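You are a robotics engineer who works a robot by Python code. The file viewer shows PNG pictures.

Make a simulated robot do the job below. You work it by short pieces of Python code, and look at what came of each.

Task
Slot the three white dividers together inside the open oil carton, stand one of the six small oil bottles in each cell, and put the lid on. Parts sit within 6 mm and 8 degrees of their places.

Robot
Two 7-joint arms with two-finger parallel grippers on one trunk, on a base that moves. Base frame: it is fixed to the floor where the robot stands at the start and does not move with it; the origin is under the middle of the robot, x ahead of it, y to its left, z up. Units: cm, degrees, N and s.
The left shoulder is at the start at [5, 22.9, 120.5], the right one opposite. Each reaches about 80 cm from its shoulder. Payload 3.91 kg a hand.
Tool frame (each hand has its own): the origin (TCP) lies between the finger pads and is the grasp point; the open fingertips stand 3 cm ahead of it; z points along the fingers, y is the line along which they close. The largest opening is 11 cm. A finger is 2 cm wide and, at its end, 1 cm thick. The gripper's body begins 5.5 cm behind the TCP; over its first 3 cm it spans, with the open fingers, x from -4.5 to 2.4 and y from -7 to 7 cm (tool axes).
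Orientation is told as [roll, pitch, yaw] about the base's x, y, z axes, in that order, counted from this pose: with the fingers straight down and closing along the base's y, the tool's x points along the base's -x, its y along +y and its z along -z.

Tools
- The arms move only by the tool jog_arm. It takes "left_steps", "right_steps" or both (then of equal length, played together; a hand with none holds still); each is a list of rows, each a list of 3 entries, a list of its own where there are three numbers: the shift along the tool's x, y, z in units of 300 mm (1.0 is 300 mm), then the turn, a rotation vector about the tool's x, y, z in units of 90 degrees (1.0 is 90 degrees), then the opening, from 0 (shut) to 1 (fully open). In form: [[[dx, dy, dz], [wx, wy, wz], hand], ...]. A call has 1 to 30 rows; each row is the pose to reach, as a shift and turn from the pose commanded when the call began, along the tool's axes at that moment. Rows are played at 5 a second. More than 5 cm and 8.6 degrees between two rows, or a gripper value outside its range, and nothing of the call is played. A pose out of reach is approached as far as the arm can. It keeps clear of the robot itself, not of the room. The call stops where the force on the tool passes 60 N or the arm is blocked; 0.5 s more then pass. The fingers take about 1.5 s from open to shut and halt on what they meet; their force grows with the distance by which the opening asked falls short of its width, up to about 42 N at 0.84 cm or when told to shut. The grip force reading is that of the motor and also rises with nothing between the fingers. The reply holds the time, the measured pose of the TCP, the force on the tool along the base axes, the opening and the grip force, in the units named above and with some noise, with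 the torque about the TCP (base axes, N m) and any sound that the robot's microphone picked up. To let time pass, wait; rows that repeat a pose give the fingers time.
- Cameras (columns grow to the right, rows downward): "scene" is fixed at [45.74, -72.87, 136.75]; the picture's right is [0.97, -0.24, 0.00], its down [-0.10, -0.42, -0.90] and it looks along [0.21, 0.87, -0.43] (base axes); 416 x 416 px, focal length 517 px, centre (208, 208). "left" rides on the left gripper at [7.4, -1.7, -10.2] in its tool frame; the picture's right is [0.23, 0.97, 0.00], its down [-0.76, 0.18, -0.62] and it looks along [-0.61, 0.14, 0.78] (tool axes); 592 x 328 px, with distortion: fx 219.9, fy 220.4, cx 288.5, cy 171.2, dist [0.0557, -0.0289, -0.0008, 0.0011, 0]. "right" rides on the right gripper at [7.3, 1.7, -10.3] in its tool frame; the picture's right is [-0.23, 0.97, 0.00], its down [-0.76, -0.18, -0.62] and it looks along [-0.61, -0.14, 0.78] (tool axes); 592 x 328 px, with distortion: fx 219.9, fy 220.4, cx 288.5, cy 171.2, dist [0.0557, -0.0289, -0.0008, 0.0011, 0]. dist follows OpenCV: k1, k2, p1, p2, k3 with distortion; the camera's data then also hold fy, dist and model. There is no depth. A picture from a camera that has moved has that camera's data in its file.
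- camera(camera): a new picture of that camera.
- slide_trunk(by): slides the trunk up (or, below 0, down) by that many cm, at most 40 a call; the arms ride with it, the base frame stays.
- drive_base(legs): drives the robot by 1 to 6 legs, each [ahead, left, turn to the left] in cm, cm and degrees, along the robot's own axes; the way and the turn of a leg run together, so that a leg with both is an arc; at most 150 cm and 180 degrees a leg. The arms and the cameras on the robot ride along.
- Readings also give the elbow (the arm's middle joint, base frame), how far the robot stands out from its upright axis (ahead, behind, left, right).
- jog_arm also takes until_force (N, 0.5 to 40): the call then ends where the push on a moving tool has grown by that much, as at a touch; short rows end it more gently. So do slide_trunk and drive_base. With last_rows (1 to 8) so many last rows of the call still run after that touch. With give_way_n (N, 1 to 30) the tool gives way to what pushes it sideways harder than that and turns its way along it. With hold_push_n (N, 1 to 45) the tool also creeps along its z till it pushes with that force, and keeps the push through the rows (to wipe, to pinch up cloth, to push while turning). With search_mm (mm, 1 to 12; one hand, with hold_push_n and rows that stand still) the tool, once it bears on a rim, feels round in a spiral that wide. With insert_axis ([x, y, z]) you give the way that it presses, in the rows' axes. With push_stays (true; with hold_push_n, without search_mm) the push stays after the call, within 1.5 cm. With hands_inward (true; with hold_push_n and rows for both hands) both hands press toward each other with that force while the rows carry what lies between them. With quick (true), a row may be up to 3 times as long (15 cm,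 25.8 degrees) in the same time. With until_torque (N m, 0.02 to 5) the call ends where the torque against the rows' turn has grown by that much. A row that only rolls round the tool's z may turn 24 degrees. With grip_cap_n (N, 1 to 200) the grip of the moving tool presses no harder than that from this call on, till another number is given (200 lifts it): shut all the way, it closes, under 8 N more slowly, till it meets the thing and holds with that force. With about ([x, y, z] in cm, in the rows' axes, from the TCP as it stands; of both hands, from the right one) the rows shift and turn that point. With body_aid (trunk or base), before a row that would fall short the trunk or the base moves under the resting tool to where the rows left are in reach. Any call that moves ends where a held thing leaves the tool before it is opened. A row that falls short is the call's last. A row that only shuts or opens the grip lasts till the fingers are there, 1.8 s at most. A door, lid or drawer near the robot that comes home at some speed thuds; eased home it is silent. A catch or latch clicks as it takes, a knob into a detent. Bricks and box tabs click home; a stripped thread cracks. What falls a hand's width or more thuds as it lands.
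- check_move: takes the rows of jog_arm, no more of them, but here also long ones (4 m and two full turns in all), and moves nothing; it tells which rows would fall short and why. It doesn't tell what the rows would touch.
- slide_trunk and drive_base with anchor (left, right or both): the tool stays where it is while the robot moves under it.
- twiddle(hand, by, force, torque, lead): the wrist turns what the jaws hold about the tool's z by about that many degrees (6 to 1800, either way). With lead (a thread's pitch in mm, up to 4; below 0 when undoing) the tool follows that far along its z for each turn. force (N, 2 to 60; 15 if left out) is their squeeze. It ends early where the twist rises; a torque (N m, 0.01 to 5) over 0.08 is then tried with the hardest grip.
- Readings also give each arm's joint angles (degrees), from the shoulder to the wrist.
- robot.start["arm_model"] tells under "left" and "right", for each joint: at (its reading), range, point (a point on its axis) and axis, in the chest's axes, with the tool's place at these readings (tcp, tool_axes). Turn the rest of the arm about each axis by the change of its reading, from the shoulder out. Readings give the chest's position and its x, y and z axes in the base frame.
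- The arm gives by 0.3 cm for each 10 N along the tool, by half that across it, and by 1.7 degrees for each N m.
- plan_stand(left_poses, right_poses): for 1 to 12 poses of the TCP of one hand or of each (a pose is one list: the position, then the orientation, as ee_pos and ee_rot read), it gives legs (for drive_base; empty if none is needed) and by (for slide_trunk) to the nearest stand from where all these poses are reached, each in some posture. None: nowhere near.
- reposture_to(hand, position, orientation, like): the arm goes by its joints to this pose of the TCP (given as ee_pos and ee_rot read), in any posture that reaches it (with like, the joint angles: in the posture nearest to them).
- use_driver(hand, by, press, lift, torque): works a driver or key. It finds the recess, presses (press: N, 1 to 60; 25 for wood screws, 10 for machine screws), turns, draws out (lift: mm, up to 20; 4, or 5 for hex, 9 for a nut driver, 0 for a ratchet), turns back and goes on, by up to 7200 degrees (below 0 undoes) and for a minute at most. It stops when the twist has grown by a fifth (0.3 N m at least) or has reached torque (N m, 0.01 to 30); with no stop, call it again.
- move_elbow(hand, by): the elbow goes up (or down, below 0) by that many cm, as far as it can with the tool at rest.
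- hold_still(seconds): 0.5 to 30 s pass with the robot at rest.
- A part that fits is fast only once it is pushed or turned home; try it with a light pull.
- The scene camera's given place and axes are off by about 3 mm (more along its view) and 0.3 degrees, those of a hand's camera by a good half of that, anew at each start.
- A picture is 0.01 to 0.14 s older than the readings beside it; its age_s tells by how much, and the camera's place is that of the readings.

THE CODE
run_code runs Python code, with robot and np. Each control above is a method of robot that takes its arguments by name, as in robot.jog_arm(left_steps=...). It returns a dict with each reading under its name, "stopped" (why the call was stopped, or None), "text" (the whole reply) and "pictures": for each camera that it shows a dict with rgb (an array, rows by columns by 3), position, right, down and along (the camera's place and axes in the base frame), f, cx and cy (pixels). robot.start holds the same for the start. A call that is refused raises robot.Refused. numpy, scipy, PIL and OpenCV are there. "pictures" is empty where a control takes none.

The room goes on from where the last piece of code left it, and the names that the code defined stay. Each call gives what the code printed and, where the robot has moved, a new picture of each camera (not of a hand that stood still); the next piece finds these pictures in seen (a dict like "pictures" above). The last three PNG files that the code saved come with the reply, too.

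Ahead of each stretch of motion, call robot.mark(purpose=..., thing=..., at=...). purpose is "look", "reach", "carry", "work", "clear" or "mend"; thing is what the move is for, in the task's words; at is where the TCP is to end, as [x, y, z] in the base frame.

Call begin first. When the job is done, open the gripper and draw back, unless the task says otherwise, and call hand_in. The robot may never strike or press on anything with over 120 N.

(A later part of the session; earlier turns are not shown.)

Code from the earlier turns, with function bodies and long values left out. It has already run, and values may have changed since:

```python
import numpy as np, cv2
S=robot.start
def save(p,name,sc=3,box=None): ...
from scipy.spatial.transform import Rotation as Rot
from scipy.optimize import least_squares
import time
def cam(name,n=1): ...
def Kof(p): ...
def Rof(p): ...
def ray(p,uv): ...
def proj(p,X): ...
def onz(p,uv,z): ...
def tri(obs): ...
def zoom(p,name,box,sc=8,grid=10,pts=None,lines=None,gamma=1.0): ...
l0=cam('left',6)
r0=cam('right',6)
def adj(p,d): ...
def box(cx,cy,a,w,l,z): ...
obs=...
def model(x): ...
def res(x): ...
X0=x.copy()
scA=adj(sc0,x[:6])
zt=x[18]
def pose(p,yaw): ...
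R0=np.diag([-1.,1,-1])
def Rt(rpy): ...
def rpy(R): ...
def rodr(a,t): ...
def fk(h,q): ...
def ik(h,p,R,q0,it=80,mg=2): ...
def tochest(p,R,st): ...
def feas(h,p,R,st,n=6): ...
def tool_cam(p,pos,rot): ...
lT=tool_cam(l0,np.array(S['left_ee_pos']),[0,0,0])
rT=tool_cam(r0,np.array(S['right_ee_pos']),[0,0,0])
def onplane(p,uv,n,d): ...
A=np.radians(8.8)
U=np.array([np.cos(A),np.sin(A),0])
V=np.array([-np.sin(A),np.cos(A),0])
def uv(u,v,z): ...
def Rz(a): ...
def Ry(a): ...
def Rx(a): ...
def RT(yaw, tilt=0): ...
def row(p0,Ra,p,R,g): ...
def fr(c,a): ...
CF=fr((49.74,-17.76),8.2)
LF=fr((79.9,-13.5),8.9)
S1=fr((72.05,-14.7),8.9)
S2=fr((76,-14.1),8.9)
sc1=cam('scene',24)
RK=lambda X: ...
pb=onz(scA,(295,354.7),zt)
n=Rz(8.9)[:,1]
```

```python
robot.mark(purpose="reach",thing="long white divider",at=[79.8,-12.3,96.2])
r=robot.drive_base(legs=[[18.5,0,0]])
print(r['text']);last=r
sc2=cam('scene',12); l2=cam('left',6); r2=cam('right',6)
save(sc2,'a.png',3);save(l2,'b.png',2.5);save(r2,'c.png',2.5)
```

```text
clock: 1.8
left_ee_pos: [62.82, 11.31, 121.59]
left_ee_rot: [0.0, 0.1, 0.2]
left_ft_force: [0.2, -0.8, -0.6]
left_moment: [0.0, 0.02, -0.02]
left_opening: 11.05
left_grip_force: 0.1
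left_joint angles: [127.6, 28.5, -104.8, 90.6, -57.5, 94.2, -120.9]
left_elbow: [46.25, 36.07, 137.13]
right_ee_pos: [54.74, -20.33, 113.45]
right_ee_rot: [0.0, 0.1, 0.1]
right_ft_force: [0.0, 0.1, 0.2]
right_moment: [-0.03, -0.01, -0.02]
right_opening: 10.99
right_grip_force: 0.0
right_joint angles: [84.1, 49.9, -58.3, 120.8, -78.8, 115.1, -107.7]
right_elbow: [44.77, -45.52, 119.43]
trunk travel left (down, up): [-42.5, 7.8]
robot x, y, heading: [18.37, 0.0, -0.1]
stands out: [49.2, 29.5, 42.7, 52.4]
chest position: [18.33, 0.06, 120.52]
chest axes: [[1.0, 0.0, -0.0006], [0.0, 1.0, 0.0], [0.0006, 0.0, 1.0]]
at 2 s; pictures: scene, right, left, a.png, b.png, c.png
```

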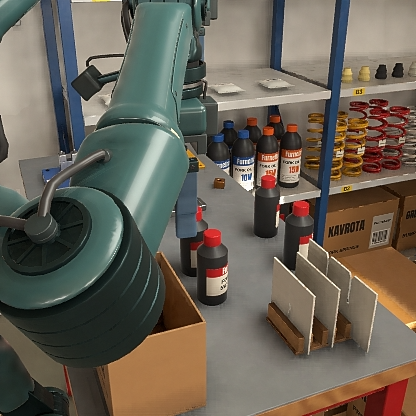

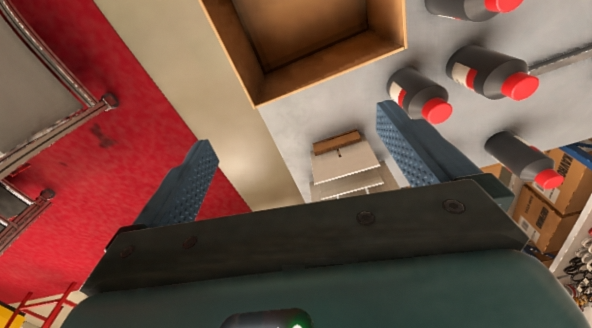

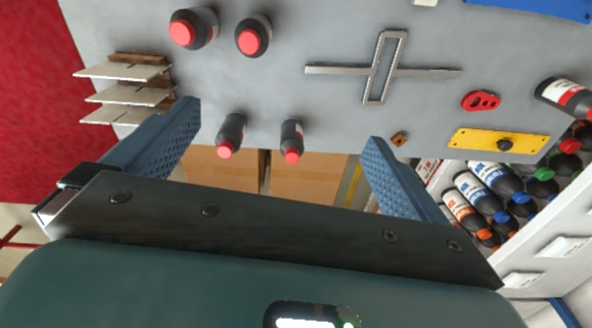

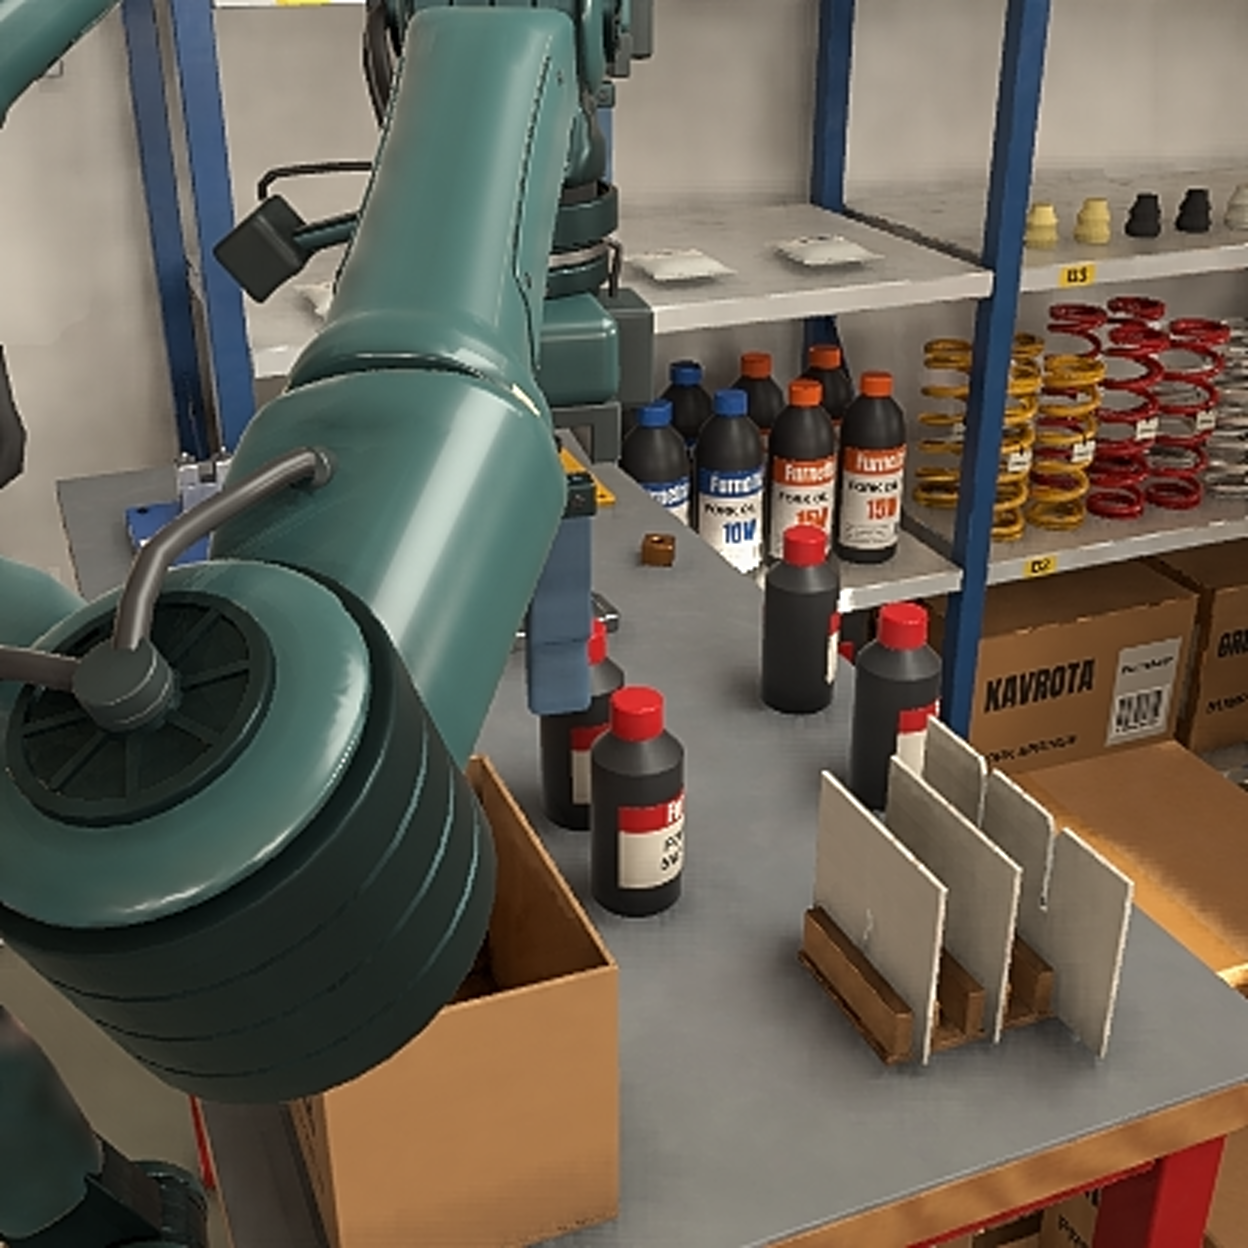

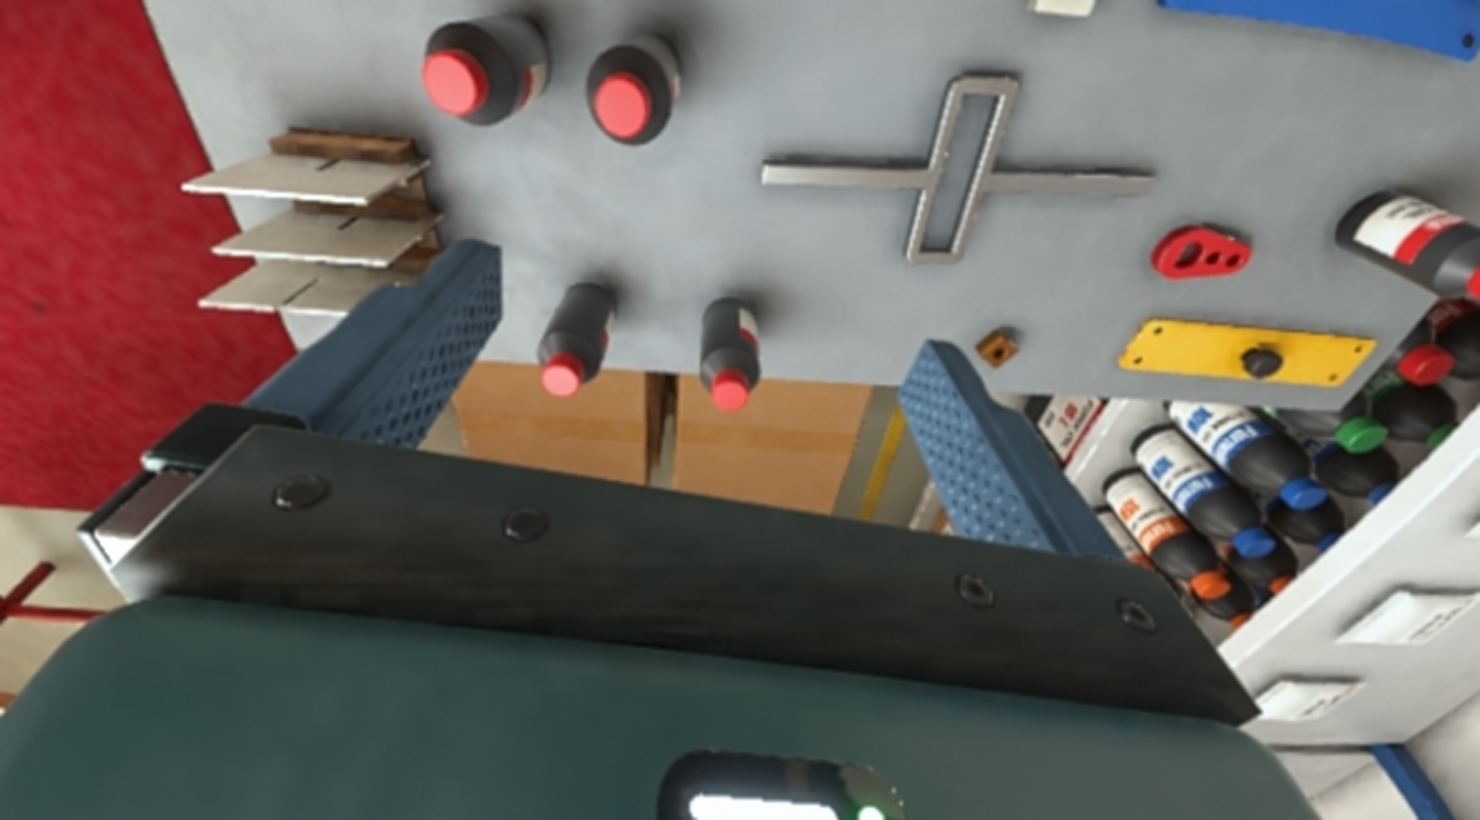

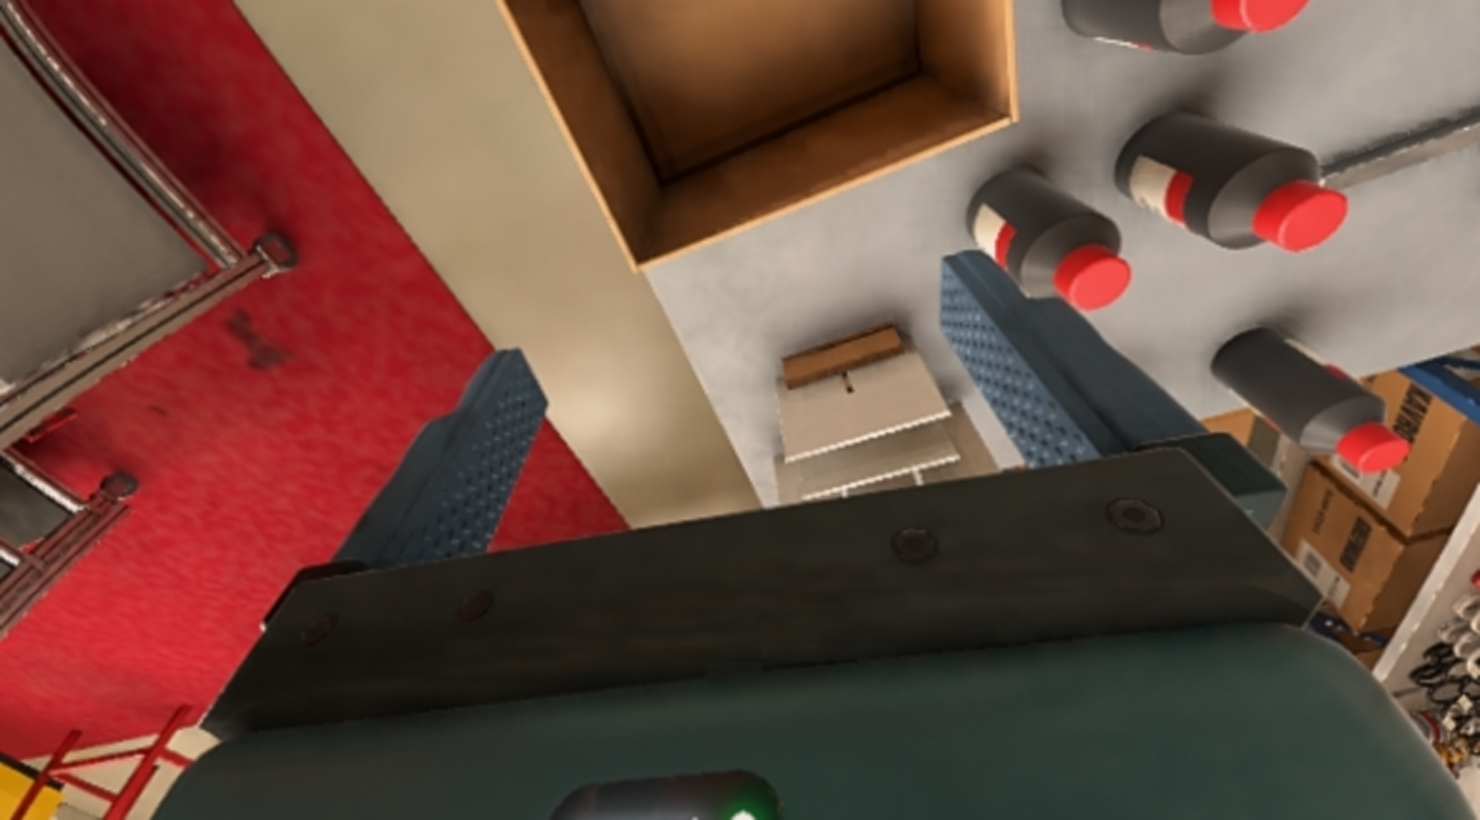

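```python
for h,p in(('left',l2),('right',r2)):
    q=last['pictures'][h];print(h,p['position'],q['position'],p['position']-last[h+'_ee_pos'],np.round(q['right'],4).tolist(),np.round(q['along'],4).tolist())
for h in('left','right'):
    q=S['pictures'][h];print(h,q['position']-S[h+'_ee_pos'],np.round(q['right'],4).tolist(),np.round(q['along'],4).tolist())
print(l0['position'],r0['position'])
zoom(l2,'a.png',(60,0,310,175),6,10)
zoom(r2,'b.png',(180,0,420,210),6,10)
zoom(r2,'c.png',(380,0,592,200),6,10)
```

```text
Traceback (most recent call last):
  File "code14", line 3, in <module>
    q=last['pictures'][h];print(h,p['position'],q['position'],p['position']-last[h+'_ee_pos'],np.round(q['right'],4).tolist(),np.round(q['along'],4).tolist())
      ~~~~~~~~~~~~~~~~^^^
KeyError: 'left'
at 2 s; pictures: none, as the robot has not moved
```

```python
for h,p in(('left',l2),('right',r2)):
    q=seen[h];print(h,p['position'],q['position'],p['position']-last[h+'_ee_pos'],np.round(q['right'],4).tolist(),np.round(q['along'],4).tolist())
for h in('left','right'):
    q=S['pictures'][h];print(h,q['position']-S[h+'_ee_pos'],np.round(q['right'],4).tolist(),np.round(q['along'],4).tolist())
print(l0['position'],r0['position'])
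zoom(l2,'a.png',(60,0,310,175),6,10)
zoom(r2,'b.png',(180,0,420,210),6,10)
zoom(r2,'c.png',(380,0,592,200),6,10)
```

```text
left [ 55.39   9.43 131.77] [ 55.39   9.43 131.77] [-7.43 -1.88 10.18] [-0.2277, 0.9737, -0.0021] [0.6075, 0.1404, -0.7819]
right [ 47.52 -18.7  123.65] [ 47.52 -18.7  123.65] [-7.22  1.63 10.2 ] [0.2261, 0.9742, 0.0005] [0.6066, -0.1404, -0.7825]
left [-7.46 -1.94 10.29] [-0.2295, 0.9733, -0.0005] [0.6071, 0.1428, -0.7816]
right [-7.23  1.71 10.27] [0.2277, 0.9737, 0.0003] [0.6066, -0.1416, -0.7822]
[ 37.05   9.35 131.81] [ 29.14 -18.66 123.7 ]
at 2 s; pictures: a.png, b.png, c.png
```

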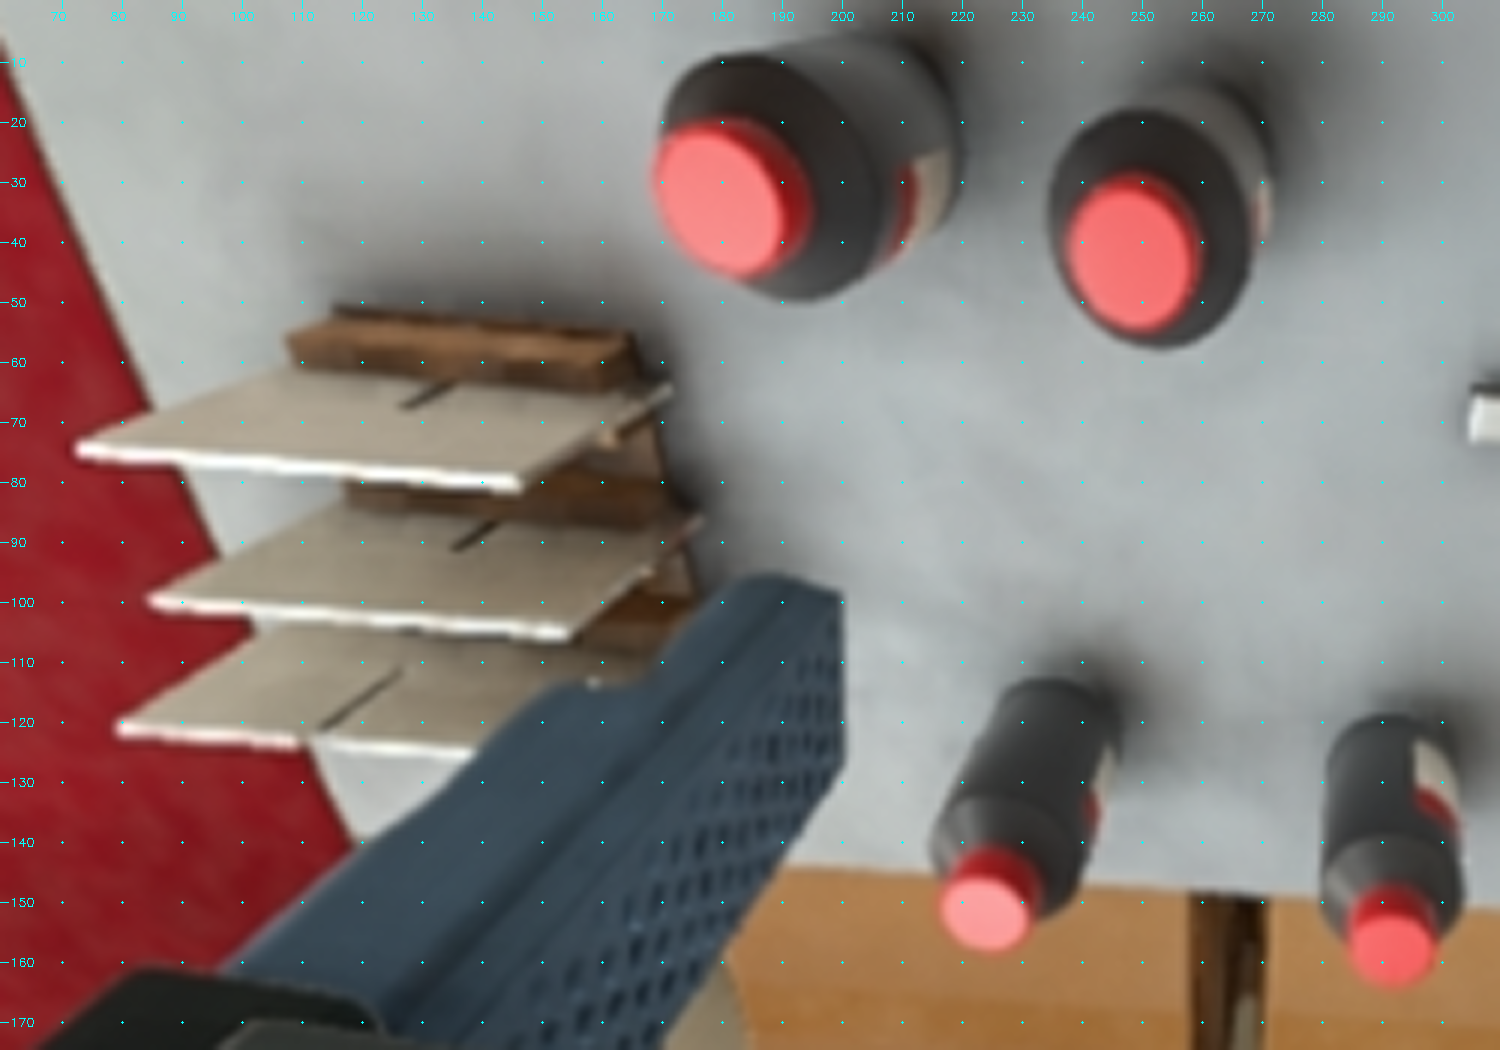

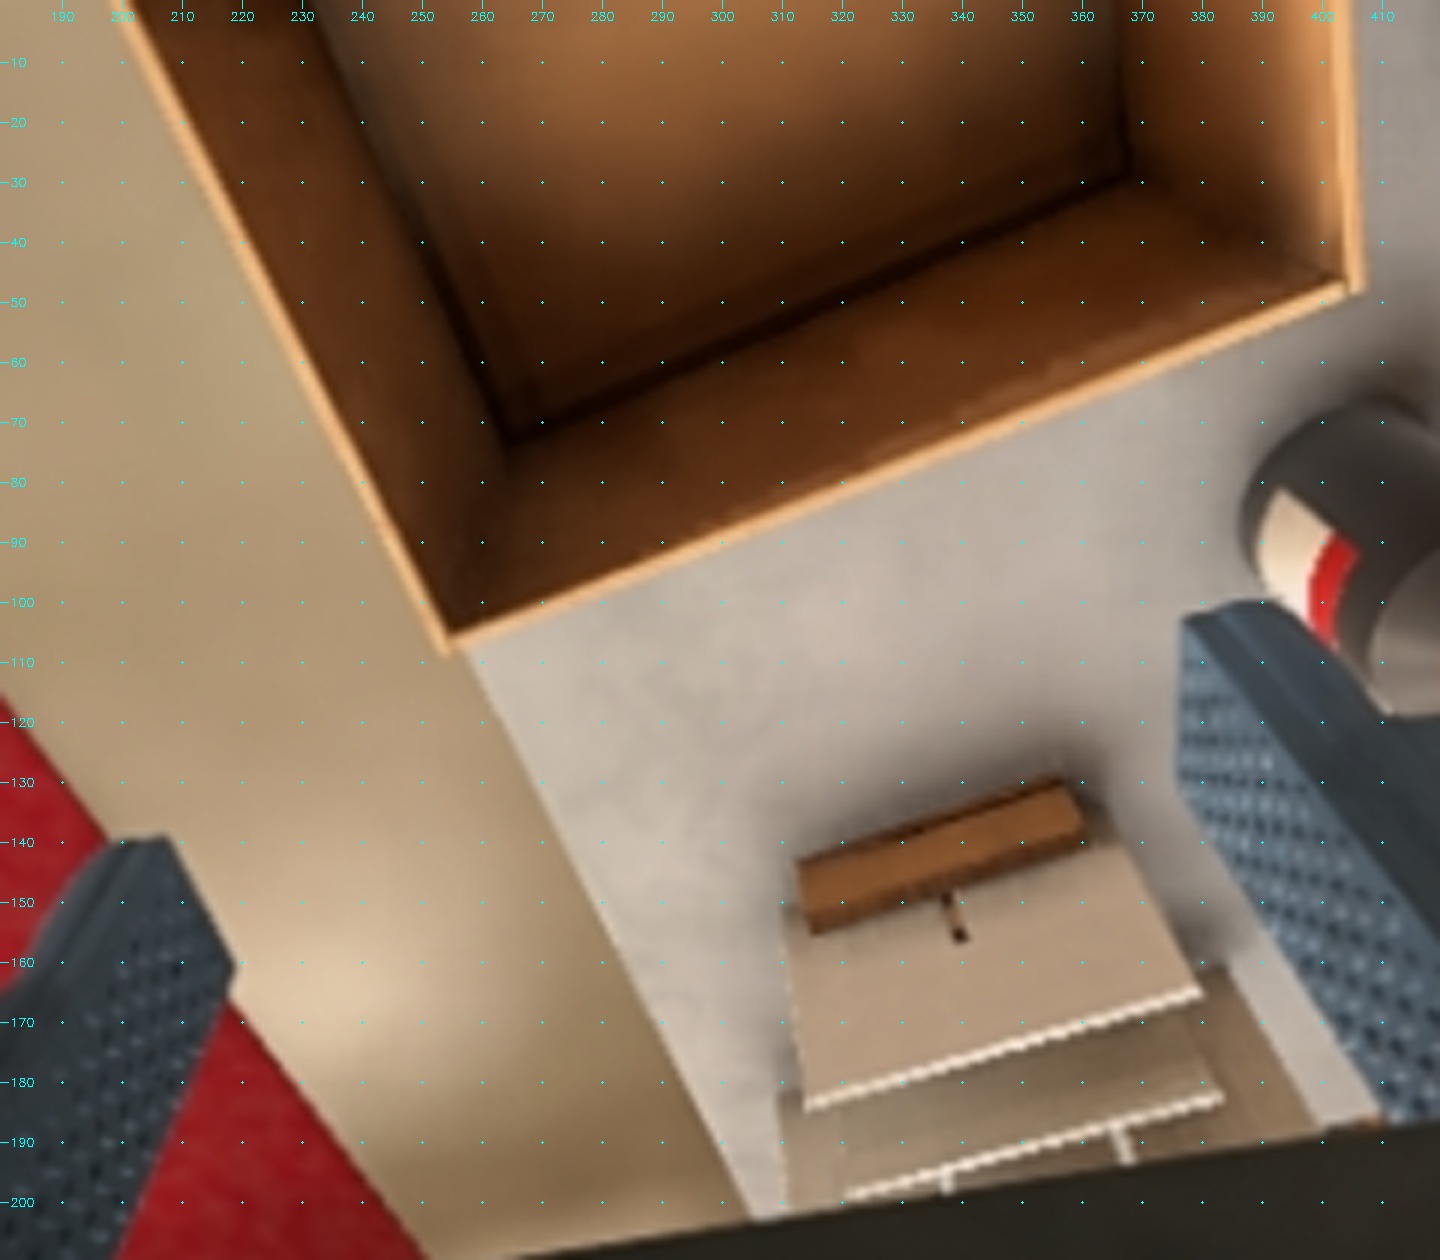

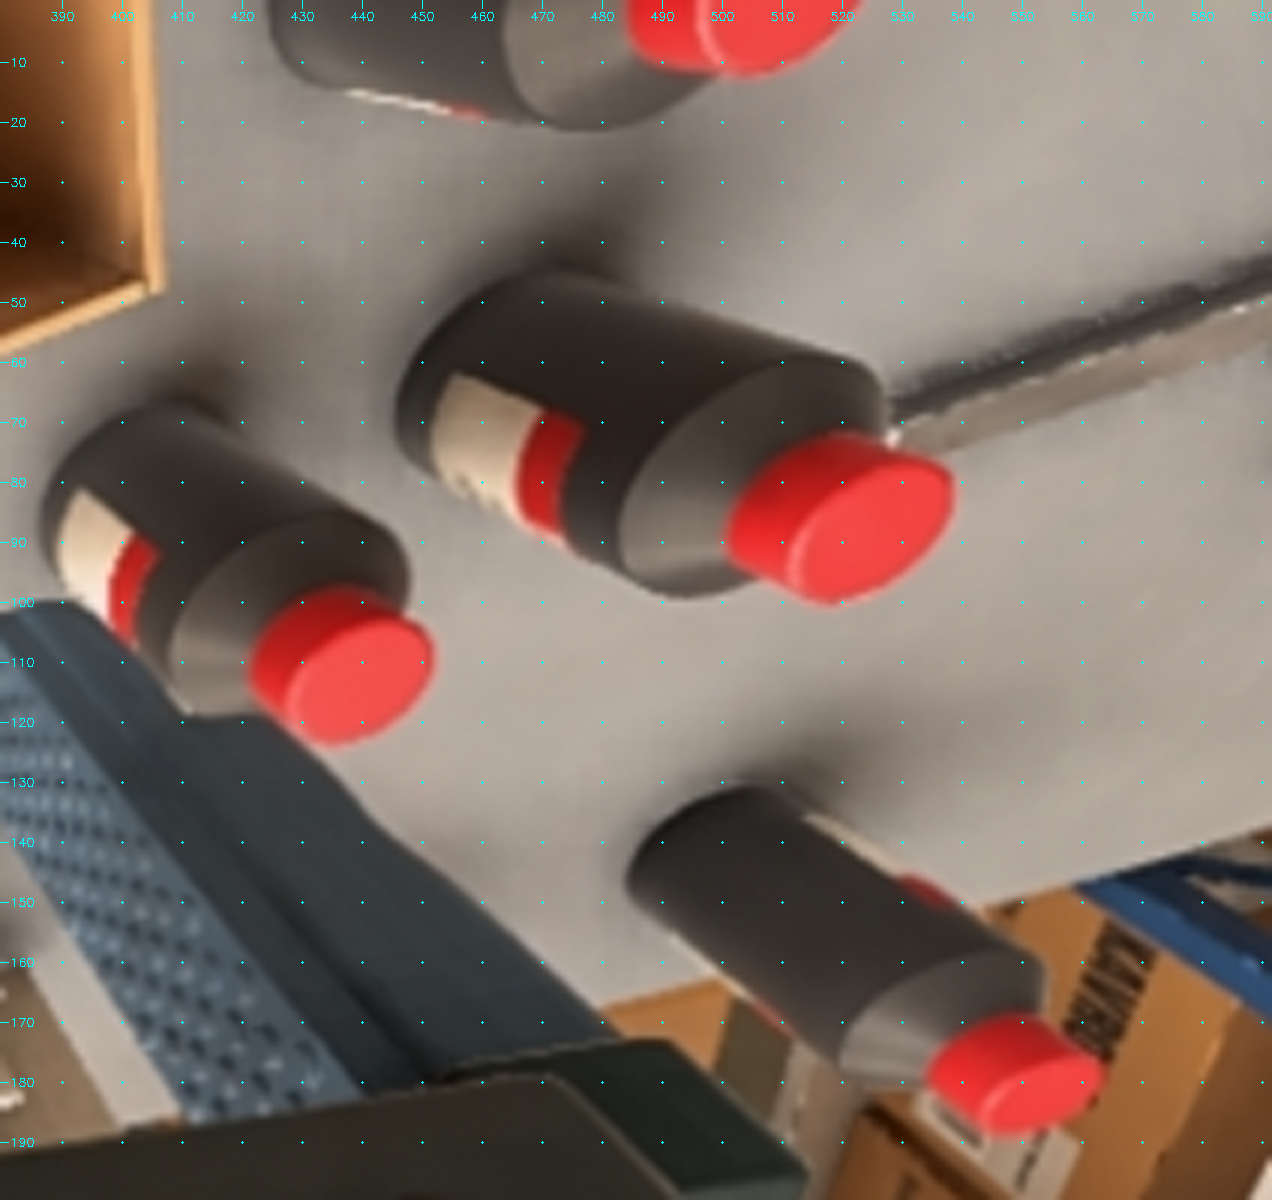

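```python
from scipy.special import ndtr
from scipy.ndimage import map_coordinates
def proj(p,X):
    X=np.asarray(X,float).reshape(-1,3)
    R=p['R'] if 'R' in p else Rof(p)
    Y=(X-p['position'])@R.T;x=Y[:,0]/Y[:,2];y=Y[:,1]/Y[:,2]
    if 'dist' in p:
        k1,k2,p1,p2,k3=p['dist'];r2_=x*x+y*y;s=1+k1*r2_+k2*r2_**2
        x,y=x*s+2*p1*x*y+p2*(r2_+2*x*x),y*s+p1*(r2_+2*y*y)+2*p2*x*y
    return np.c_[p['f']*x+p['cx'],p.get('fy',p['f'])*y+p['cy']]
def adj(p,d):
    q=dict(p); R=p['R'] if 'R' in p else Rof(p)
    w=np.radians(d[3:6]);n=np.linalg.norm(w);R2=(rodr(w/n,n) if n>1e-12 else np.eye(3))@R
    q['R']=R2;q['right'],q['down'],q['along']=R2; q['position']=p['position']+R.T@np.array(d[:3]); return q
PR={}  # name -> [value, prior, sigma]
def par(n,v,s): v=np.atleast_1d(np.array(v,float));PR[n]=[v.copy(),v.copy(),np.broadcast_to(np.array(s,float),v.shape).copy()]
def vals(): return {k:v[0] for k,v in PR.items()}
PIC={};OBS={}
def addpic(n,p,c):
    p=dict(p);p['R']=Rof(p);PIC[n]=(p,c)
    if c!='scene': par('n_'+n,np.zeros(6),[.04]*3+[.07]*3)
def getcam(n,v=None):
    v=v or vals();p,c=PIC[n]
    return adj(p,v['m_'+c]+(v['n_'+n] if 'n_'+n in v else 0))
par('m_scene',np.zeros(6),[.3,.3,.6,.3,.3,.3]);par('m_left',np.zeros(6),[.2]*6);par('m_right',np.zeros(6),[.2]*6)
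par('zt',85.1,1);par('cdim',[11.3,16.9,13.1],.5);par('carton0',[49.74,-17.76,8.2],2)
par('ddim',[10.85,16.5,10.45,10.0,2.8],[.5,.5,.5,.2,.3]);par('s1',[72.05,-14.7,8.9],1);par('s2',[76,-14.1,8.9],1);par('L',[79.9,-13.5,8.9],1)
par('bdim',[1.35,12.3,10.3],.3)
for i in range(6): par('b%d'%(i+1),X0[32+2*i:34+2*i],2)
par('lid',[43.58,14.71,11.1],2);par('ldim',[12.5,18.3,3.35],.5);par('fing',[.97,3.0,0.],[.08,.08,.04])
def F(v,n,X): c=v[n];return np.array([c[0],c[1],v['zt'][0]])+np.asarray(X,float)@Rz_(c[2]).T
def Rz_(a): a=np.radians(a);return np.array([[np.cos(a),-np.sin(a),0],[np.sin(a),np.cos(a),0],[0,0,1]])
SG={'A':(-1,-1),'B':(1,-1),'C':(1,1),'D':(-1,1)}
def ccorner(v,n,k,out=0,z=None): d=v['cdim'];return F(v,n,[SG[k][0]*(d[0]/2+out),SG[k][1]*(d[1]/2+out),d[2] if z is None else z])
def lcorner(v,k,z=None,n='lid'): d=v['ldim'];return F(v,n,[SG[k][0]*d[0]/2,SG[k][1]*d[1]/2,d[2] if z is None else z])
def dcorner(v,n,s,top=1,X=0): d=v['ddim'];return F(v,n,[X,s*d[1 if n[0]=='L' else 0]/2,d[2]-(0 if top else d[3])])
def meas_line(pn,seg,wid=None,t0=.08,t1=.92,n=6,rng_=2.0,mask=None):
    """seg(v)->(A,B); wid: 3D vector of ridge width or None for a step. returns t, uv, normal"""
    v=vals();c=getcam(pn,v);A_,B_=seg(v);im=c['rgb'].astype(float);H,W=im.shape[:2];out=[]
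    sig=0.6 if PIC[pn][1]=='scene' else 0.85
    ts=np.linspace(t0,t1,n+1)
    for a,b in zip(ts[:-1],ts[1:]):
        tm=(a+b)/2;Pm=A_+(B_-A_)*tm;pa,pb,pm=proj(c,[A_+(B_-A_)*a,A_+(B_-A_)*b,Pm])
        ln=np.linalg.norm(pb-pa)
        if ln<2 or not(5<pm[0]<W-6 and 5<pm[1]<H-6):continue
        if mask is not None and any(mask[int(np.clip(q[1],0,H-1)),int(np.clip(q[0],0,W-1))] for q in(pa,pb,pm)):continue
        tv=(pb-pa)/ln;nv=np.array([-tv[1],tv[0]])
        w=0 if wid is None else abs((proj(c,Pm+wid/2)[0]-proj(c,Pm-wid/2)[0])@nv)
        R_=int(ln/2+w+8);xs,ys=np.meshgrid(np.arange(max(0,int(pm[0])-R_),min(W,int(pm[0])+R_)),np.arange(max(0,int(pm[1])-R_),min(H,int(pm[1])+R_)))
        q=np.c_[xs.ravel(),ys.ravel()]-pm;al=q@tv;d=q@nv;I=im[ys.ravel(),xs.ravel()];d0=0
        for k,(rg,st) in enumerate(((rng_,.1),(.5,.025))):
            m=(abs(al)<=ln/2)&(abs(d-d0)<w/2+2.2+(rg if k==0 else 0));best=None
            for dd in d0+np.arange(-rg,rg+1e-6,st):
                M=np.c_[np.ones(m.sum()),ndtr((d[m]-dd+w/2)/sig)]
                if wid is not None:M=np.c_[M,ndtr((d[m]-dd-w/2)/sig)]
                co=np.linalg.lstsq(M,I[m],rcond=None)[0];e=((M@co-I[m])**2).mean()
                if wid is not None and (co[1].sum()<0 or co[2].sum()>30): e*=10
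                if best is None or e<best[0]:best=(e,dd,co)
            d0=best[1]
        con=np.linalg.norm(best[2][1:],axis=1).max()
        if con>25 and np.sqrt(best[0])<0.12*con: out.append((tm,pm+nv*d0,nv,d0))
    return out
def addline(key,pn,seg,sg=.25,**k):
    o=meas_line(pn,seg,**k)
    OBS.pop((pn,key),None)
    if not o:return []
    t=np.array([a[0] for a in o]);uvs=np.array([a[1] for a in o]);nv=np.array([a[2] for a in o])
    def f(v,c):
        A_,B_=seg(v);return ((proj(c,A_+np.outer(t,B_-A_))-uvs)*nv).sum(1)/sg
    OBS[(pn,key)]=f;return np.round([a[3] for a in o],2)
def addpt(key,pn,fn,uv_,sg=.5): OBS[(pn,key)]=lambda v,c:(proj(c,fn(v))[0]-uv_)/sg
TH=np.linspace(0,2*np.pi,48,endpoint=False);CIRC=np.c_[np.cos(TH),np.sin(TH),0*TH]
def cappts(v,b):
    r,h1,h0=v['bdim'];c=np.r_[v[b],v['zt'][0]];return np.r_[c+CIRC*r+[0,0,h1],c+CIRC*r+[0,0,h0]]
def addcap(pn,b,pts=None,sg=.4,angs=None):
    # silhouette support function of the red cap
    pts=pts or (lambda v:cappts(v,b))
    v=vals();c=getcam(pn,v);q=proj(c,pts(v));im=c['rgb'].astype(float);red=im[...,0]-(im[...,1]+im[...,2])/2
    ce=q.mean(0);an=np.radians(np.arange(0,360,30) if angs is None else angs);ns=np.c_[np.cos(an),np.sin(an)];E=[]
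    for a in np.radians(np.arange(0,360,4)):
        dv=np.array([np.cos(a),np.sin(a)]);rm=((q-ce)@dv).max()+5;rs=np.arange(0,rm,.1);pp=ce+np.outer(rs,dv)
        pr=map_coordinates(red,[pp[:,1],pp[:,0]],order=1,mode='nearest');i=np.argmax(pr<45)
        if i==0:continue
        hi=pr[max(0,i-30):i].max();lo=pr[i:i+25].min();j=max(0,i-30)+np.argmax(pr[max(0,i-30):i]);j+=np.argmax(pr[j:]<(hi+lo)/2);E.append(pp[j])
    E=np.array(E);sup=(E@ns.T).max(0)
    OBS[(pn,b)]=lambda v,c:((proj(c,pts(v))@ns.T).max(0)-sup)/sg
MOUNT={}
for h,T,pos in(('left',lT,(7.445,-1.9,-10.23)),('right',rT,(7.225,1.67,-10.24))):
    Rs=[Rof(S['pictures'][h])@Rt([0,.05,.12 if h=='left' else .05]),Rof(seen[h])@Rt([0,.05,.12 if h=='left' else .05])]
    u_,_,vt_=np.linalg.svd(sum(Rs));MOUNT[h]=dict(T,position=np.array(pos),R=u_@vt_)
def toolcam(h,v=None): v=v or vals();return adj(MOUNT[h],v['m_'+h])
def addfing(key,h,sx,sy,op,uv_,sg=.6):
    OBS[(None,h+key)]=lambda v,c:(proj(toolcam(h,v),[sx*v['fing'][0],sy*(op/2+v['fing'][2]),v['fing'][1]])[0]-uv_)/sg
def resid(v,keys):
    C={};out=[]
    for k in keys:
        if k[0] is not None and k[0] not in C:C[k[0]]=getcam(k[0],v)
        out.append(OBS[k](v,C.get(k[0])))
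    return out
def solve(names=None,pics=None,show=True,tol=2.0):
    names=names or list(PR);keys=[k for k in OBS if pics is None or k[0] in pics];sz=np.cumsum([0]+[len(PR[n][0]) for n in names]);v=vals()
    x=np.concatenate([PR[n][0] for n in names]);xp=np.concatenate([PR[n][1] for n in names]);sg=np.concatenate([PR[n][2] for n in names])
    def fun(x):
        for i,n in enumerate(names):v[n]=x[sz[i]:sz[i+1]]
        r=np.concatenate(resid(v,keys));r=np.sign(r)*np.sqrt(2*2.25*(np.sqrt(1+r*r/2.25)-1))
        return np.r_[r,(x-xp)/sg]
    def jac(x):
        f0=fun(x);J=np.empty((len(f0),len(x)))
        for i in range(len(x)):
            y=x.copy();y[i]+=1e-4;J[:,i]=(fun(y)-f0)/1e-4
        return J
    s=least_squares(fun,x,jac,x_scale=sg,max_nfev=12,ftol=1e-4);sd=np.sqrt(np.diag(np.linalg.inv(s.jac.T@s.jac)))
    for i,n in enumerate(names):
        PR[n][0]=s.x[sz[i]:sz[i+1]].copy()
        if show is True and n[:2]!='n_' or (isinstance(show,list) and n in show):print(n,PR[n][0],'+-',sd[sz[i]:sz[i+1]])
    rr=resid(vals(),keys);print('cost',round(s.cost,1),'n',sum(map(len,rr)),'bad',[(k,np.round(r,1).tolist()) for k,r in zip(keys,rr) if np.sqrt((r**2).mean())>tol])
for n,p,c in(('s0',sc1,'scene'),('l0',l0,'left'),('r0',r0,'right'),('l2',l2,'left'),('r2',r2,'right')):addpic(n,p,c)
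for c,k,u,w in obs:
    pn=c+'0'
    if k[0]=='c':addpt(k,pn,lambda v,k=k:ccorner(v,'carton0',k[1],.15,0 if len(k)>2 else None),(u,w),.8)
    elif k[0]=='l':addpt(k,pn,lambda v,k=k:lcorner(v,k[1],0 if len(k)>2 else None),(u,w),.5)
    else:addpt(k,pn,lambda v,k=k:np.r_[v[k],v['zt'][0]+v['bdim'][1]],(u,w),.7)
for pn,k,u,w in[('l2','b3',179.7,33.8),('l2','b2',248.2,42.5),('l2','b5',223.7,152),('l2','b4',291.5,158),('r2','b3',439.7,113),('r2','b2',524.5,88),('r2','b5',553,182)]:
    addpt(k,pn,lambda v,k=k:np.r_[v[k],v['zt'][0]+v['bdim'][1]],(u,w),.7)
for k,u,w in(('B',253.7,108.7),('C',407,48.3)):addpt('c'+k,'r2',lambda v,k=k:ccorner(v,'carton0',k,.15),(u,w),.8)
for pn,n,s_,top,u,w in[('s0','s1',1,1,274.3,256.8),('s0','s1',-1,1,314.3,296.3),('s0','s1',-1,0,307.7,354.3),('s0','s2',1,1,297.3,251.7),('s0','s2',-1,1,339.3,289.3),('s0','s2',-1,0,331.5,347),('s0','L',1,1,309.5,238),('s0','L',-1,1,376.5,293.7),('s0','L',-1,0,366.7,352.3),
 ('l2','s1',-1,1,72.2,74.6),('l2','s1',1,1,146.3,80.5),('l2','s2',-1,1,84.3,99.6),('l2','s2',1,1,154.5,105.3),('l2','L',-1,1,79,121.2),('r2','s1',-1,1,313.8,184),('r2','s1',1,1,379.8,165),('r2','s2',1,1,383.3,182.5)]:
    addpt(n+str(s_)+str(top),pn,lambda v,n=n,s_=s_,top=top:dcorner(v,n,s_,top),(u,w),.5)
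for i,(h,sx,sy,op,uv_) in enumerate([('left',1,-1,11.05,(200,99)),('left',-1,-1,11.05,(200.5,127.5)),('left',1,1,11.05,(371,135.5)),('left',-1,1,11.05,(358.5,156)),('right',1,1,10.99,(376.5,102.7)),('right',-1,1,10.99,(376,131)),('right',1,-1,10.99,(207.3,139)),('right',-1,-1,10.99,(219,161))]): addfing(str(i),h,sx,sy,op,uv_)
t=time.time();solve();print(time.time()-t)
```

```text
m_scene [0.03 0.25 0.85 0.15 0.14 0.1 ] +- [0.18 0.18 0.21 0.11 0.12 0.12]
m_left [ 0.23  0.39  0.31  0.09 -0.19 -0.23] +- [0.04 0.06 0.1  0.14 0.12 0.1 ]
m_right [-0.08 -0.03  0.12  0.05  0.08  0.07] +- [0.05 0.06 0.1  0.15 0.14 0.11]
zt [84.9] +- [0.17]
cdim [11.34 16.99 13.13] +- [0.06 0.08 0.1 ]
carton0 [ 50.03 -17.63   8.11] +- [0.08 0.07 0.19]
ddim [10.96 16.63 10.48 10.01  2.8 ] +- [0.06 0.16 0.11 0.07 0.3 ]
s1 [ 72.31 -14.84   8.68] +- [0.11 0.08 0.33]
s2 [ 76.25 -14.23   8.55] +- [0.12 0.09 0.37]
L [ 80.22 -13.58   8.67] +- [0.14 0.12 0.42]
bdim [ 1.35 12.31 10.3 ] +- [0.3 0.1 0.3]
b1 [52.23  1.41] +- [0.11 0.1 ]
b2 [62.25  5.71] +- [0.1  0.08]
b3 [63.36 -3.11] +- [0.1  0.08]
b4 [79.42 16.01] +- [0.18 0.16]
b5 [80.79  3.71] +- [0.18 0.19]
b6 [58.97 65.4 ] +- [0.21 0.39]
lid [43.87 14.93 10.98] +- [0.09 0.1  0.18]
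ldim [12.56 18.31  3.32] +- [0.07 0.1  0.08]
fing [0.96 2.96 0.05] +- [0.02 0.07 0.03]
cost 261.1 n 138 bad [(('l2', 'b5'), [3.5, -0.4]), (('r2', 'b5'), [-125.3, 26.7]), ((None, 'left3'), [0.1, 3.6])]
4.631123065948486
at 2 s; pictures: none, as the robot has not moved
```

```python
del OBS[('r2','b5')];del OBS[(None,'left3')]
addpt('b4','r2',lambda v:np.r_[v['b4'],v['zt'][0]+v['bdim'][1]],(553,182),.7)
addfing('3','left',-1,1,11.05,(358.5,158),1.0)
def handmask(h,op=11.0,v=None,pad=3):
    c=toolcam(h,v);m=np.zeros((328,592),np.uint8)
    def hull(xs,ys,zs):
        P_=np.array([[x,y,z] for x in xs for y in ys for z in zs]);cv2.fillConvexPoly(m,cv2.convexHull(proj(c,P_).round().astype(np.int32)),1)
    for s_ in(-1,1):
        hull((-1,1),(s_*op/2,s_*(op/2+1)),(3,-5));hull((-1,1),(s_*op/2,s_*(op/2+1.55)),(.3,-5))
    e=proj(c,np.linspace([2.2,-6,-5.35],[2.2,6,-5.35],10));cv2.fillPoly(m,[np.r_[e,[[592,328],[0,328]]].round().astype(np.int32)],1)
    return cv2.dilate(m,np.ones((2*pad+1,)*2,np.uint8))>0
def addrim(pn,cn,edges=('AB','BC','CD','DA'),mask=None,**k):
    for e in edges:
        v=vals();a,b=ccorner(v,cn,e[0]),ccorner(v,cn,e[1]);w=np.cross(b-a,[0,0,1]);w*=.3/np.linalg.norm(w)
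        print(pn,e,addline('rim'+e,pn,lambda v,e=e:(ccorner(v,cn,e[0]),ccorner(v,cn,e[1])),wid=w,mask=mask,**k))
def addtop(pn,n,mask=None,**k):
    print(pn,n,addline('top'+n,pn,lambda v:(dcorner(v,n,-1),dcorner(v,n,1)),wid=Rz_(PR[n][0][2])[:,0]*.3,mask=mask,**k))
solve(show=False)
ML=handmask('left');MR=handmask('right')
addrim('s0','carton0');addrim('l0','carton0',('AB','BC','CD'),ML);addrim('r0','carton0',mask=MR);addrim('r2','carton0',mask=MR)
for n in('s1','s2','L'):
    addtop('s0',n);addtop('l2',n,ML)
addtop('r2','s1',MR);addtop('r2','s2',MR)
for pn,bs in(('s0',(1,2,4,5,6)),('l0',(1,2)),('l2',(2,3,4,5)),('r2',(2,3))):
    for b in bs:addcap(pn,'b%d'%b)
solve()
```

```text
cost 27.1 n 138 bad []
s0 AB [0.6  0.6  0.43 0.35 0.4  0.35]
s0 BC [ 0.23  0.18  0.15  0.03  0.   -0.05]
s0 CD [0.48 0.45 0.43 0.38 0.4 ]
s0 DA [0.83 0.73 0.68 0.63 0.65 0.6 ]
l0 AB [0.05 0.05 0.03]
l0 BC [0.65 0.53 0.53 0.48 0.4  0.38]
l0 CD [0.33 0.33 0.28 0.25 0.28 0.23]
r0 AB [0.7 0.6 0.6 0.6 0.5]
r0 BC [-0.12]
r0 CD [0.15]
r0 DA [0.55 0.45 0.35 0.38 0.5 ]
r2 AB [0.85 0.73 0.65 0.58 0.4  0.38]
r2 BC [0.65 0.6  0.6  0.55 0.55 0.45]
r2 CD [0.38 0.28]
r2 DA []
s0 s1 [ 0.08 -0.02  0.03  0.03 -0.05 -0.07]
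l2 s1 [ 0.18  0.13 -0.07 -0.1   0.   -0.05]
s0 s2 [ 0.18  0.13  0.13  0.08  0.03 -0.02]
l2 s2 [ 0.18  0.13 -0.1  -0.2  -0.17 -0.35]
s0 L [0.13 0.03 0.03 0.  ]
l2 L [ 0.03  0.08 -0.1 ]
r2 s1 [-0.22 -0.17 -0.22 -0.32 -0.27 -0.37]
r2 s2 [-0.4 -0.3]
m_scene [ 0.28  0.29  0.92  0.23  0.27 -0.04] +- [0.12 0.12 0.15 0.06 0.08 0.07]
m_left [ 0.25  0.37  0.3   0.12 -0.11 -0.27] +- [0.03 0.06 0.09 0.12 0.09 0.08]
m_right [-0.05 -0.03  0.12  0.06  0.18  0.16] +- [0.04 0.05 0.09 0.1  0.1  0.09]
zt [84.82] +- [0.14]
cdim [11.41 17.12 13.12] +- [0.03 0.04 0.08]
carton0 [ 50.07 -17.7    8.28] +- [0.06 0.04 0.1 ]
ddim [10.99 16.57 10.45 10.03  2.8 ] +- [0.06 0.13 0.08 0.06 0.3 ]
s1 [ 72.33 -14.93   8.8 ] +- [0.09 0.06 0.21]
s2 [ 76.26 -14.32   8.77] +- [0.1  0.07 0.24]
L [ 80.23 -13.71   8.84] +- [0.11 0.1  0.25]
bdim [ 1.39 12.29 10.59] +- [0.01 0.08 0.08]
b1 [52.38  1.18] +- [0.07 0.04]
b2 [62.33  5.7 ] +- [0.08 0.05]
b3 [63.37 -3.23] +- [0.08 0.04]
b4 [79.48 15.93] +- [0.12 0.08]
b5 [80.94  3.19] +- [0.11 0.07]
b6 [58.94 65.17] +- [0.15 0.24]
lid [43.87 14.91 11.03] +- [0.08 0.08 0.17]
ldim [12.56 18.33  3.3 ] +- [0.06 0.09 0.08]
fing [0.96 2.95 0.06] +- [0.02 0.07 0.03]
cost 237.1 n 371 bad [(('r0', 'b1'), [-4.3, 2.1]), (('s0', 'b4'), [0.5, 0.9, -0.0, -0.7, -0.2, 0.8, 0.4, 0.5, -6.0, -8.1, -4.6, -2.7]), (('l2', 'b5'), [0.2, 0.5, 6.4, 14.6, 17.8, 8.6, 1.9, -0.6, 1.5, 0.8, 0.7, 0.4]), (('l2', 'b4'), [0.4, 5.1, 12.3, 21.3, 12.2, 4.8, -0.2, 0.9, 1.0, 0.8, 1.3, 1.5])]
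at 2 s; pictures: none, as the robot has not moved
```

```python
def width_fit(pn,A_,B_,wv):
    c=getcam(pn);im=c['rgb'].astype(float);H,W=im.shape[:2]
    Pm=(A_+B_)/2;pa,pb,pm=proj(c,[A_,B_,Pm]);ln=np.linalg.norm(pb-pa);tv=(pb-pa)/ln;nv=np.array([-tv[1],tv[0]])
    s_=abs((proj(c,Pm+wv*.05)[0]-proj(c,Pm-wv*.05)[0])@nv)*10
    ys,xs=np.mgrid[:H,:W];q=np.c_[xs.ravel(),ys.ravel()]-pm;al=q@tv;d=q@nv;m=(abs(al)<ln/2)&(abs(d)<5);I=im.reshape(-1,3)[m];d=d[m];al=al[m]
    def f(x):
        dd=d-x[0]-x[3]*al;M=np.c_[np.ones(len(d)),ndtr((dd+x[1]/2)/x[2]),ndtr((dd-x[1]/2)/x[2]),al];return (M@np.linalg.lstsq(M,I,rcond=None)[0]-I).ravel()
    s=least_squares(f,[0,2.5,.8,0]);return 'w px %.2f sig %.2f w cm %.3f rms %.1f off %.2f'%(s.x[1],s.x[2],s.x[1]/s_,np.sqrt((s.fun**2).mean()),s.x[0])
v=vals()
for e,t0,t1 in(('AB',.5,.7),('AB',.7,.9),('BC',.2,.45),('BC',.5,.75),('CD',.05,.25)):
    a,b=ccorner(v,'carton0',e[0]),ccorner(v,'carton0',e[1]);w=np.cross(b-a,[0,0,1]);w/=np.linalg.norm(w);print(e,width_fit('r2',a+(b-a)*t0,a+(b-a)*t1,w))
for n in('s1','s2'):
    a,b=dcorner(v,n,-1),dcorner(v,n,1);print(n,width_fit('l2',a+(b-a)*.35,a+(b-a)*.85,Rz_(8.8)[:,0]),width_fit('r2',a+(b-a)*.45,a+(b-a)*.85,Rz_(8.8)[:,0]))
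for k,(pn,uv_) in {'s0b4':('s0',('b4',(268,177.2))),'a':('l2',('b5',(223.7,152))),'b':('l2',('b4',(291.5,158)))}.items():
    addpt(uv_[0],pn,lambda v,k=uv_[0]:np.r_[v[k],v['zt'][0]+v['bdim'][1]],uv_[1],.5)
del OBS[('r0','b1')]
```

```text
AB w px 2.67 sig 0.62 w cm 0.301 rms 3.6 off -0.03
AB w px 2.36 sig 0.70 w cm 0.281 rms 3.9 off -0.12
BC w px 2.49 sig 0.75 w cm 0.282 rms 5.3 off -0.11
BC w px 2.56 sig 0.74 w cm 0.275 rms 3.9 off -0.02
CD w px 3.20 sig 0.64 w cm 0.284 rms 7.9 off 0.02
s1 w px 2.42 sig 0.62 w cm 0.373 rms 23.9 off -0.04 w px -1.87 sig 0.35 w cm -0.406 rms 6.4 off -0.12
s2 w px 2.05 sig 0.62 w cm 0.363 rms 9.6 off -0.09 w px -1.60 sig 0.61 w cm -0.393 rms 15.3 off -0.10
at 2 s; pictures: none, as the robot has not moved
```

```python
for k in list(OBS):
    if k[1] in('cA','cB','cC','cD'): del OBS[k]
solve(show=['zt','cdim','carton0','ddim','s1','s2','L','m_right'])
from scipy.spatial.transform import Slerp
ST={}
def avgR(Rs): u_,_,vt_=np.linalg.svd(sum(Rs));return u_@vt_
def upd(r):
    global last;last=r
    for h in('left','right'):
        if h+'_ee_pos' not in r: continue
        p=np.array(r[h+'_ee_pos'],float);R=Rt(r[h+'_ee_rot'])
        c=r['pictures'].get(h) or robot.camera(camera=h)['pictures'][h]
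        Rc=Rof(c).T@MOUNT[h]['R'];Rm=avgR([R,Rc]);pc=c['position']-Rm@MOUNT[h]['position']
        ST[h]=dict(p=(p+pc)/2,R=Rm,g=ST.get(h,{}).get('g',1.0),op=r[h+'_opening'])
def brief(r,hs=('left','right')):
    print('t',r['clock'],'stopped',r['stopped'],'chest',r['chest position'])
    for h in hs: print(h,ST[h]['p'],rpy(ST[h]['R']),'F',r[h+'_ft_force'],'M',r[h+'_moment'],'op',r[h+'_opening'],r[h+'_grip_force'],'q',r[h+'_joint angles'],'elb',r[h+'_elbow'])
    known=('clock','left_','right_','trunk travel','robot x','stands out','chest ')
    for ln in r['text'].split('\n'):
        if not ln.startswith(known):print('  >',ln)
def path(h,wps,vmax=4.0,wmax=7.5,blend=4.0,ramp=2.5,n=None,ease=(1,1)):
    """wps: (p,R,g[,v]) ; None keeps the last. returns poses"""
    P_=[ST[h]['p']];R_=[ST[h]['R']];G=[ST[h]['g']];T=[0]
    for w in wps:
        p=P_[-1] if w[0] is None else np.array(w[0],float);R=R_[-1] if w[1] is None else w[1];g=G[-1] if w[2] is None else w[2]
        vv=w[3] if len(w)>3 else vmax
        T.append(T[-1]+max(np.linalg.norm(p-P_[-1])/vv,np.degrees(Rot.from_matrix(R_[-1].T@R).magnitude())/wmax,1e-3));P_.append(p);R_.append(R);G.append(g)
    P_=np.array(P_);T=np.array(T);sl=Slerp(T,Rot.from_matrix(R_));Tt=T[-1]
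    lin=lambda t:np.array([np.interp(t,T,P_[:,i]) for i in range(3)])
    def pos(t):
        for i in range(1,len(T)-1):
            la,lb=np.linalg.norm(P_[i]-P_[i-1]),np.linalg.norm(P_[i+1]-P_[i])
            a=(T[i]-T[i-1])*min(.5,blend/max(la,1e-6));b=(T[i+1]-T[i])*min(.5,blend/max(lb,1e-6))
            if T[i]-a<t<T[i]+b:
                s=(t-T[i]+a)/(a+b);return (1-s)**2*lin(T[i]-a)+2*s*(1-s)*P_[i]+s*s*lin(T[i]+b)
        return lin(t)
    n=n or max(1,int(np.ceil(Tt+ramp*sum(ease)/2*min(1,Tt/3))))
    k=np.arange(n)+.5;w=np.ones(n)
    if ease[0]:w=np.minimum(w,k/ramp)
    if ease[1]:w=np.minimum(w,(n-k)/ramp)
    ts=np.minimum(np.cumsum(w)/w.sum()*Tt,Tt)
    return [(pos(t),sl(t).as_matrix(),np.interp(t,T,G)) for t in ts]
def rows(h,ps):
    out=[row(ST[h]['p'],ST[h]['R'],*q) for q in ps];return out
def go(right=None,left=None,check=False,quiet=False,**kw):
    a={};n=max(len(x) for x in(right,left) if x)
    for h,ps in(('right',right),('left',left)):
        if ps: ps=list(ps)+[ps[-1]]*(n-len(ps));a[h+'_steps']=rows(h,ps)
    if check:
        r=robot.check_move(**a);print(n,'rows:',r['text']);return r
    r=robot.jog_arm(**a,**kw);upd(r)
    for h,ps in(('right',right),('left',left)):
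        if ps: ST[h]['g']=ps[-1][2]
    if not quiet:brief(r,[h for h in('left','right') if h+'_steps' in a])
    return r
upd(last)
v=vals();RL=RT(v['L'][2]-90,-10);gL=F(v,'L',[0,1.2,v['ddim'][2]+.4]);print(gL)
ps=path('right',[(gL+[-2,0,13],RT(v['L'][2]-80,-9),3.2/11),(gL+[0,0,6],RL,3/11)])
go(right=ps,check=True)
go(right=ps+[(gL,RL,.27),(gL+[0,0,14],RL,.27),(F(v,'carton0',[0,1.2,25]),RL,.27),(F(v,'carton0',[0,1.2,10.7]),RL,.27)],check=True)
```

```text
m_right [-0.06 -0.03  0.09  0.12  0.16  0.17] +- [0.04 0.05 0.09 0.1  0.1  0.09]
zt [84.87] +- [0.14]
cdim [11.41 17.12 13.11] +- [0.03 0.04 0.08]
carton0 [ 50.07 -17.7    8.29] +- [0.06 0.04 0.11]
ddim [10.98 16.57 10.46 10.02  2.8 ] +- [0.06 0.13 0.08 0.06 0.3 ]
s1 [ 72.32 -14.92   8.86] +- [0.1  0.06 0.21]
s2 [ 76.25 -14.3    8.83] +- [0.1  0.07 0.24]
L [ 80.22 -13.69   8.8 ] +- [0.11 0.1  0.25]
cost 50.9 n 317 bad []
[ 80.04 -12.51  95.73]
14 rows: every row is in reach
18 rows: every row is in reach
at 2 s; pictures: scene
```

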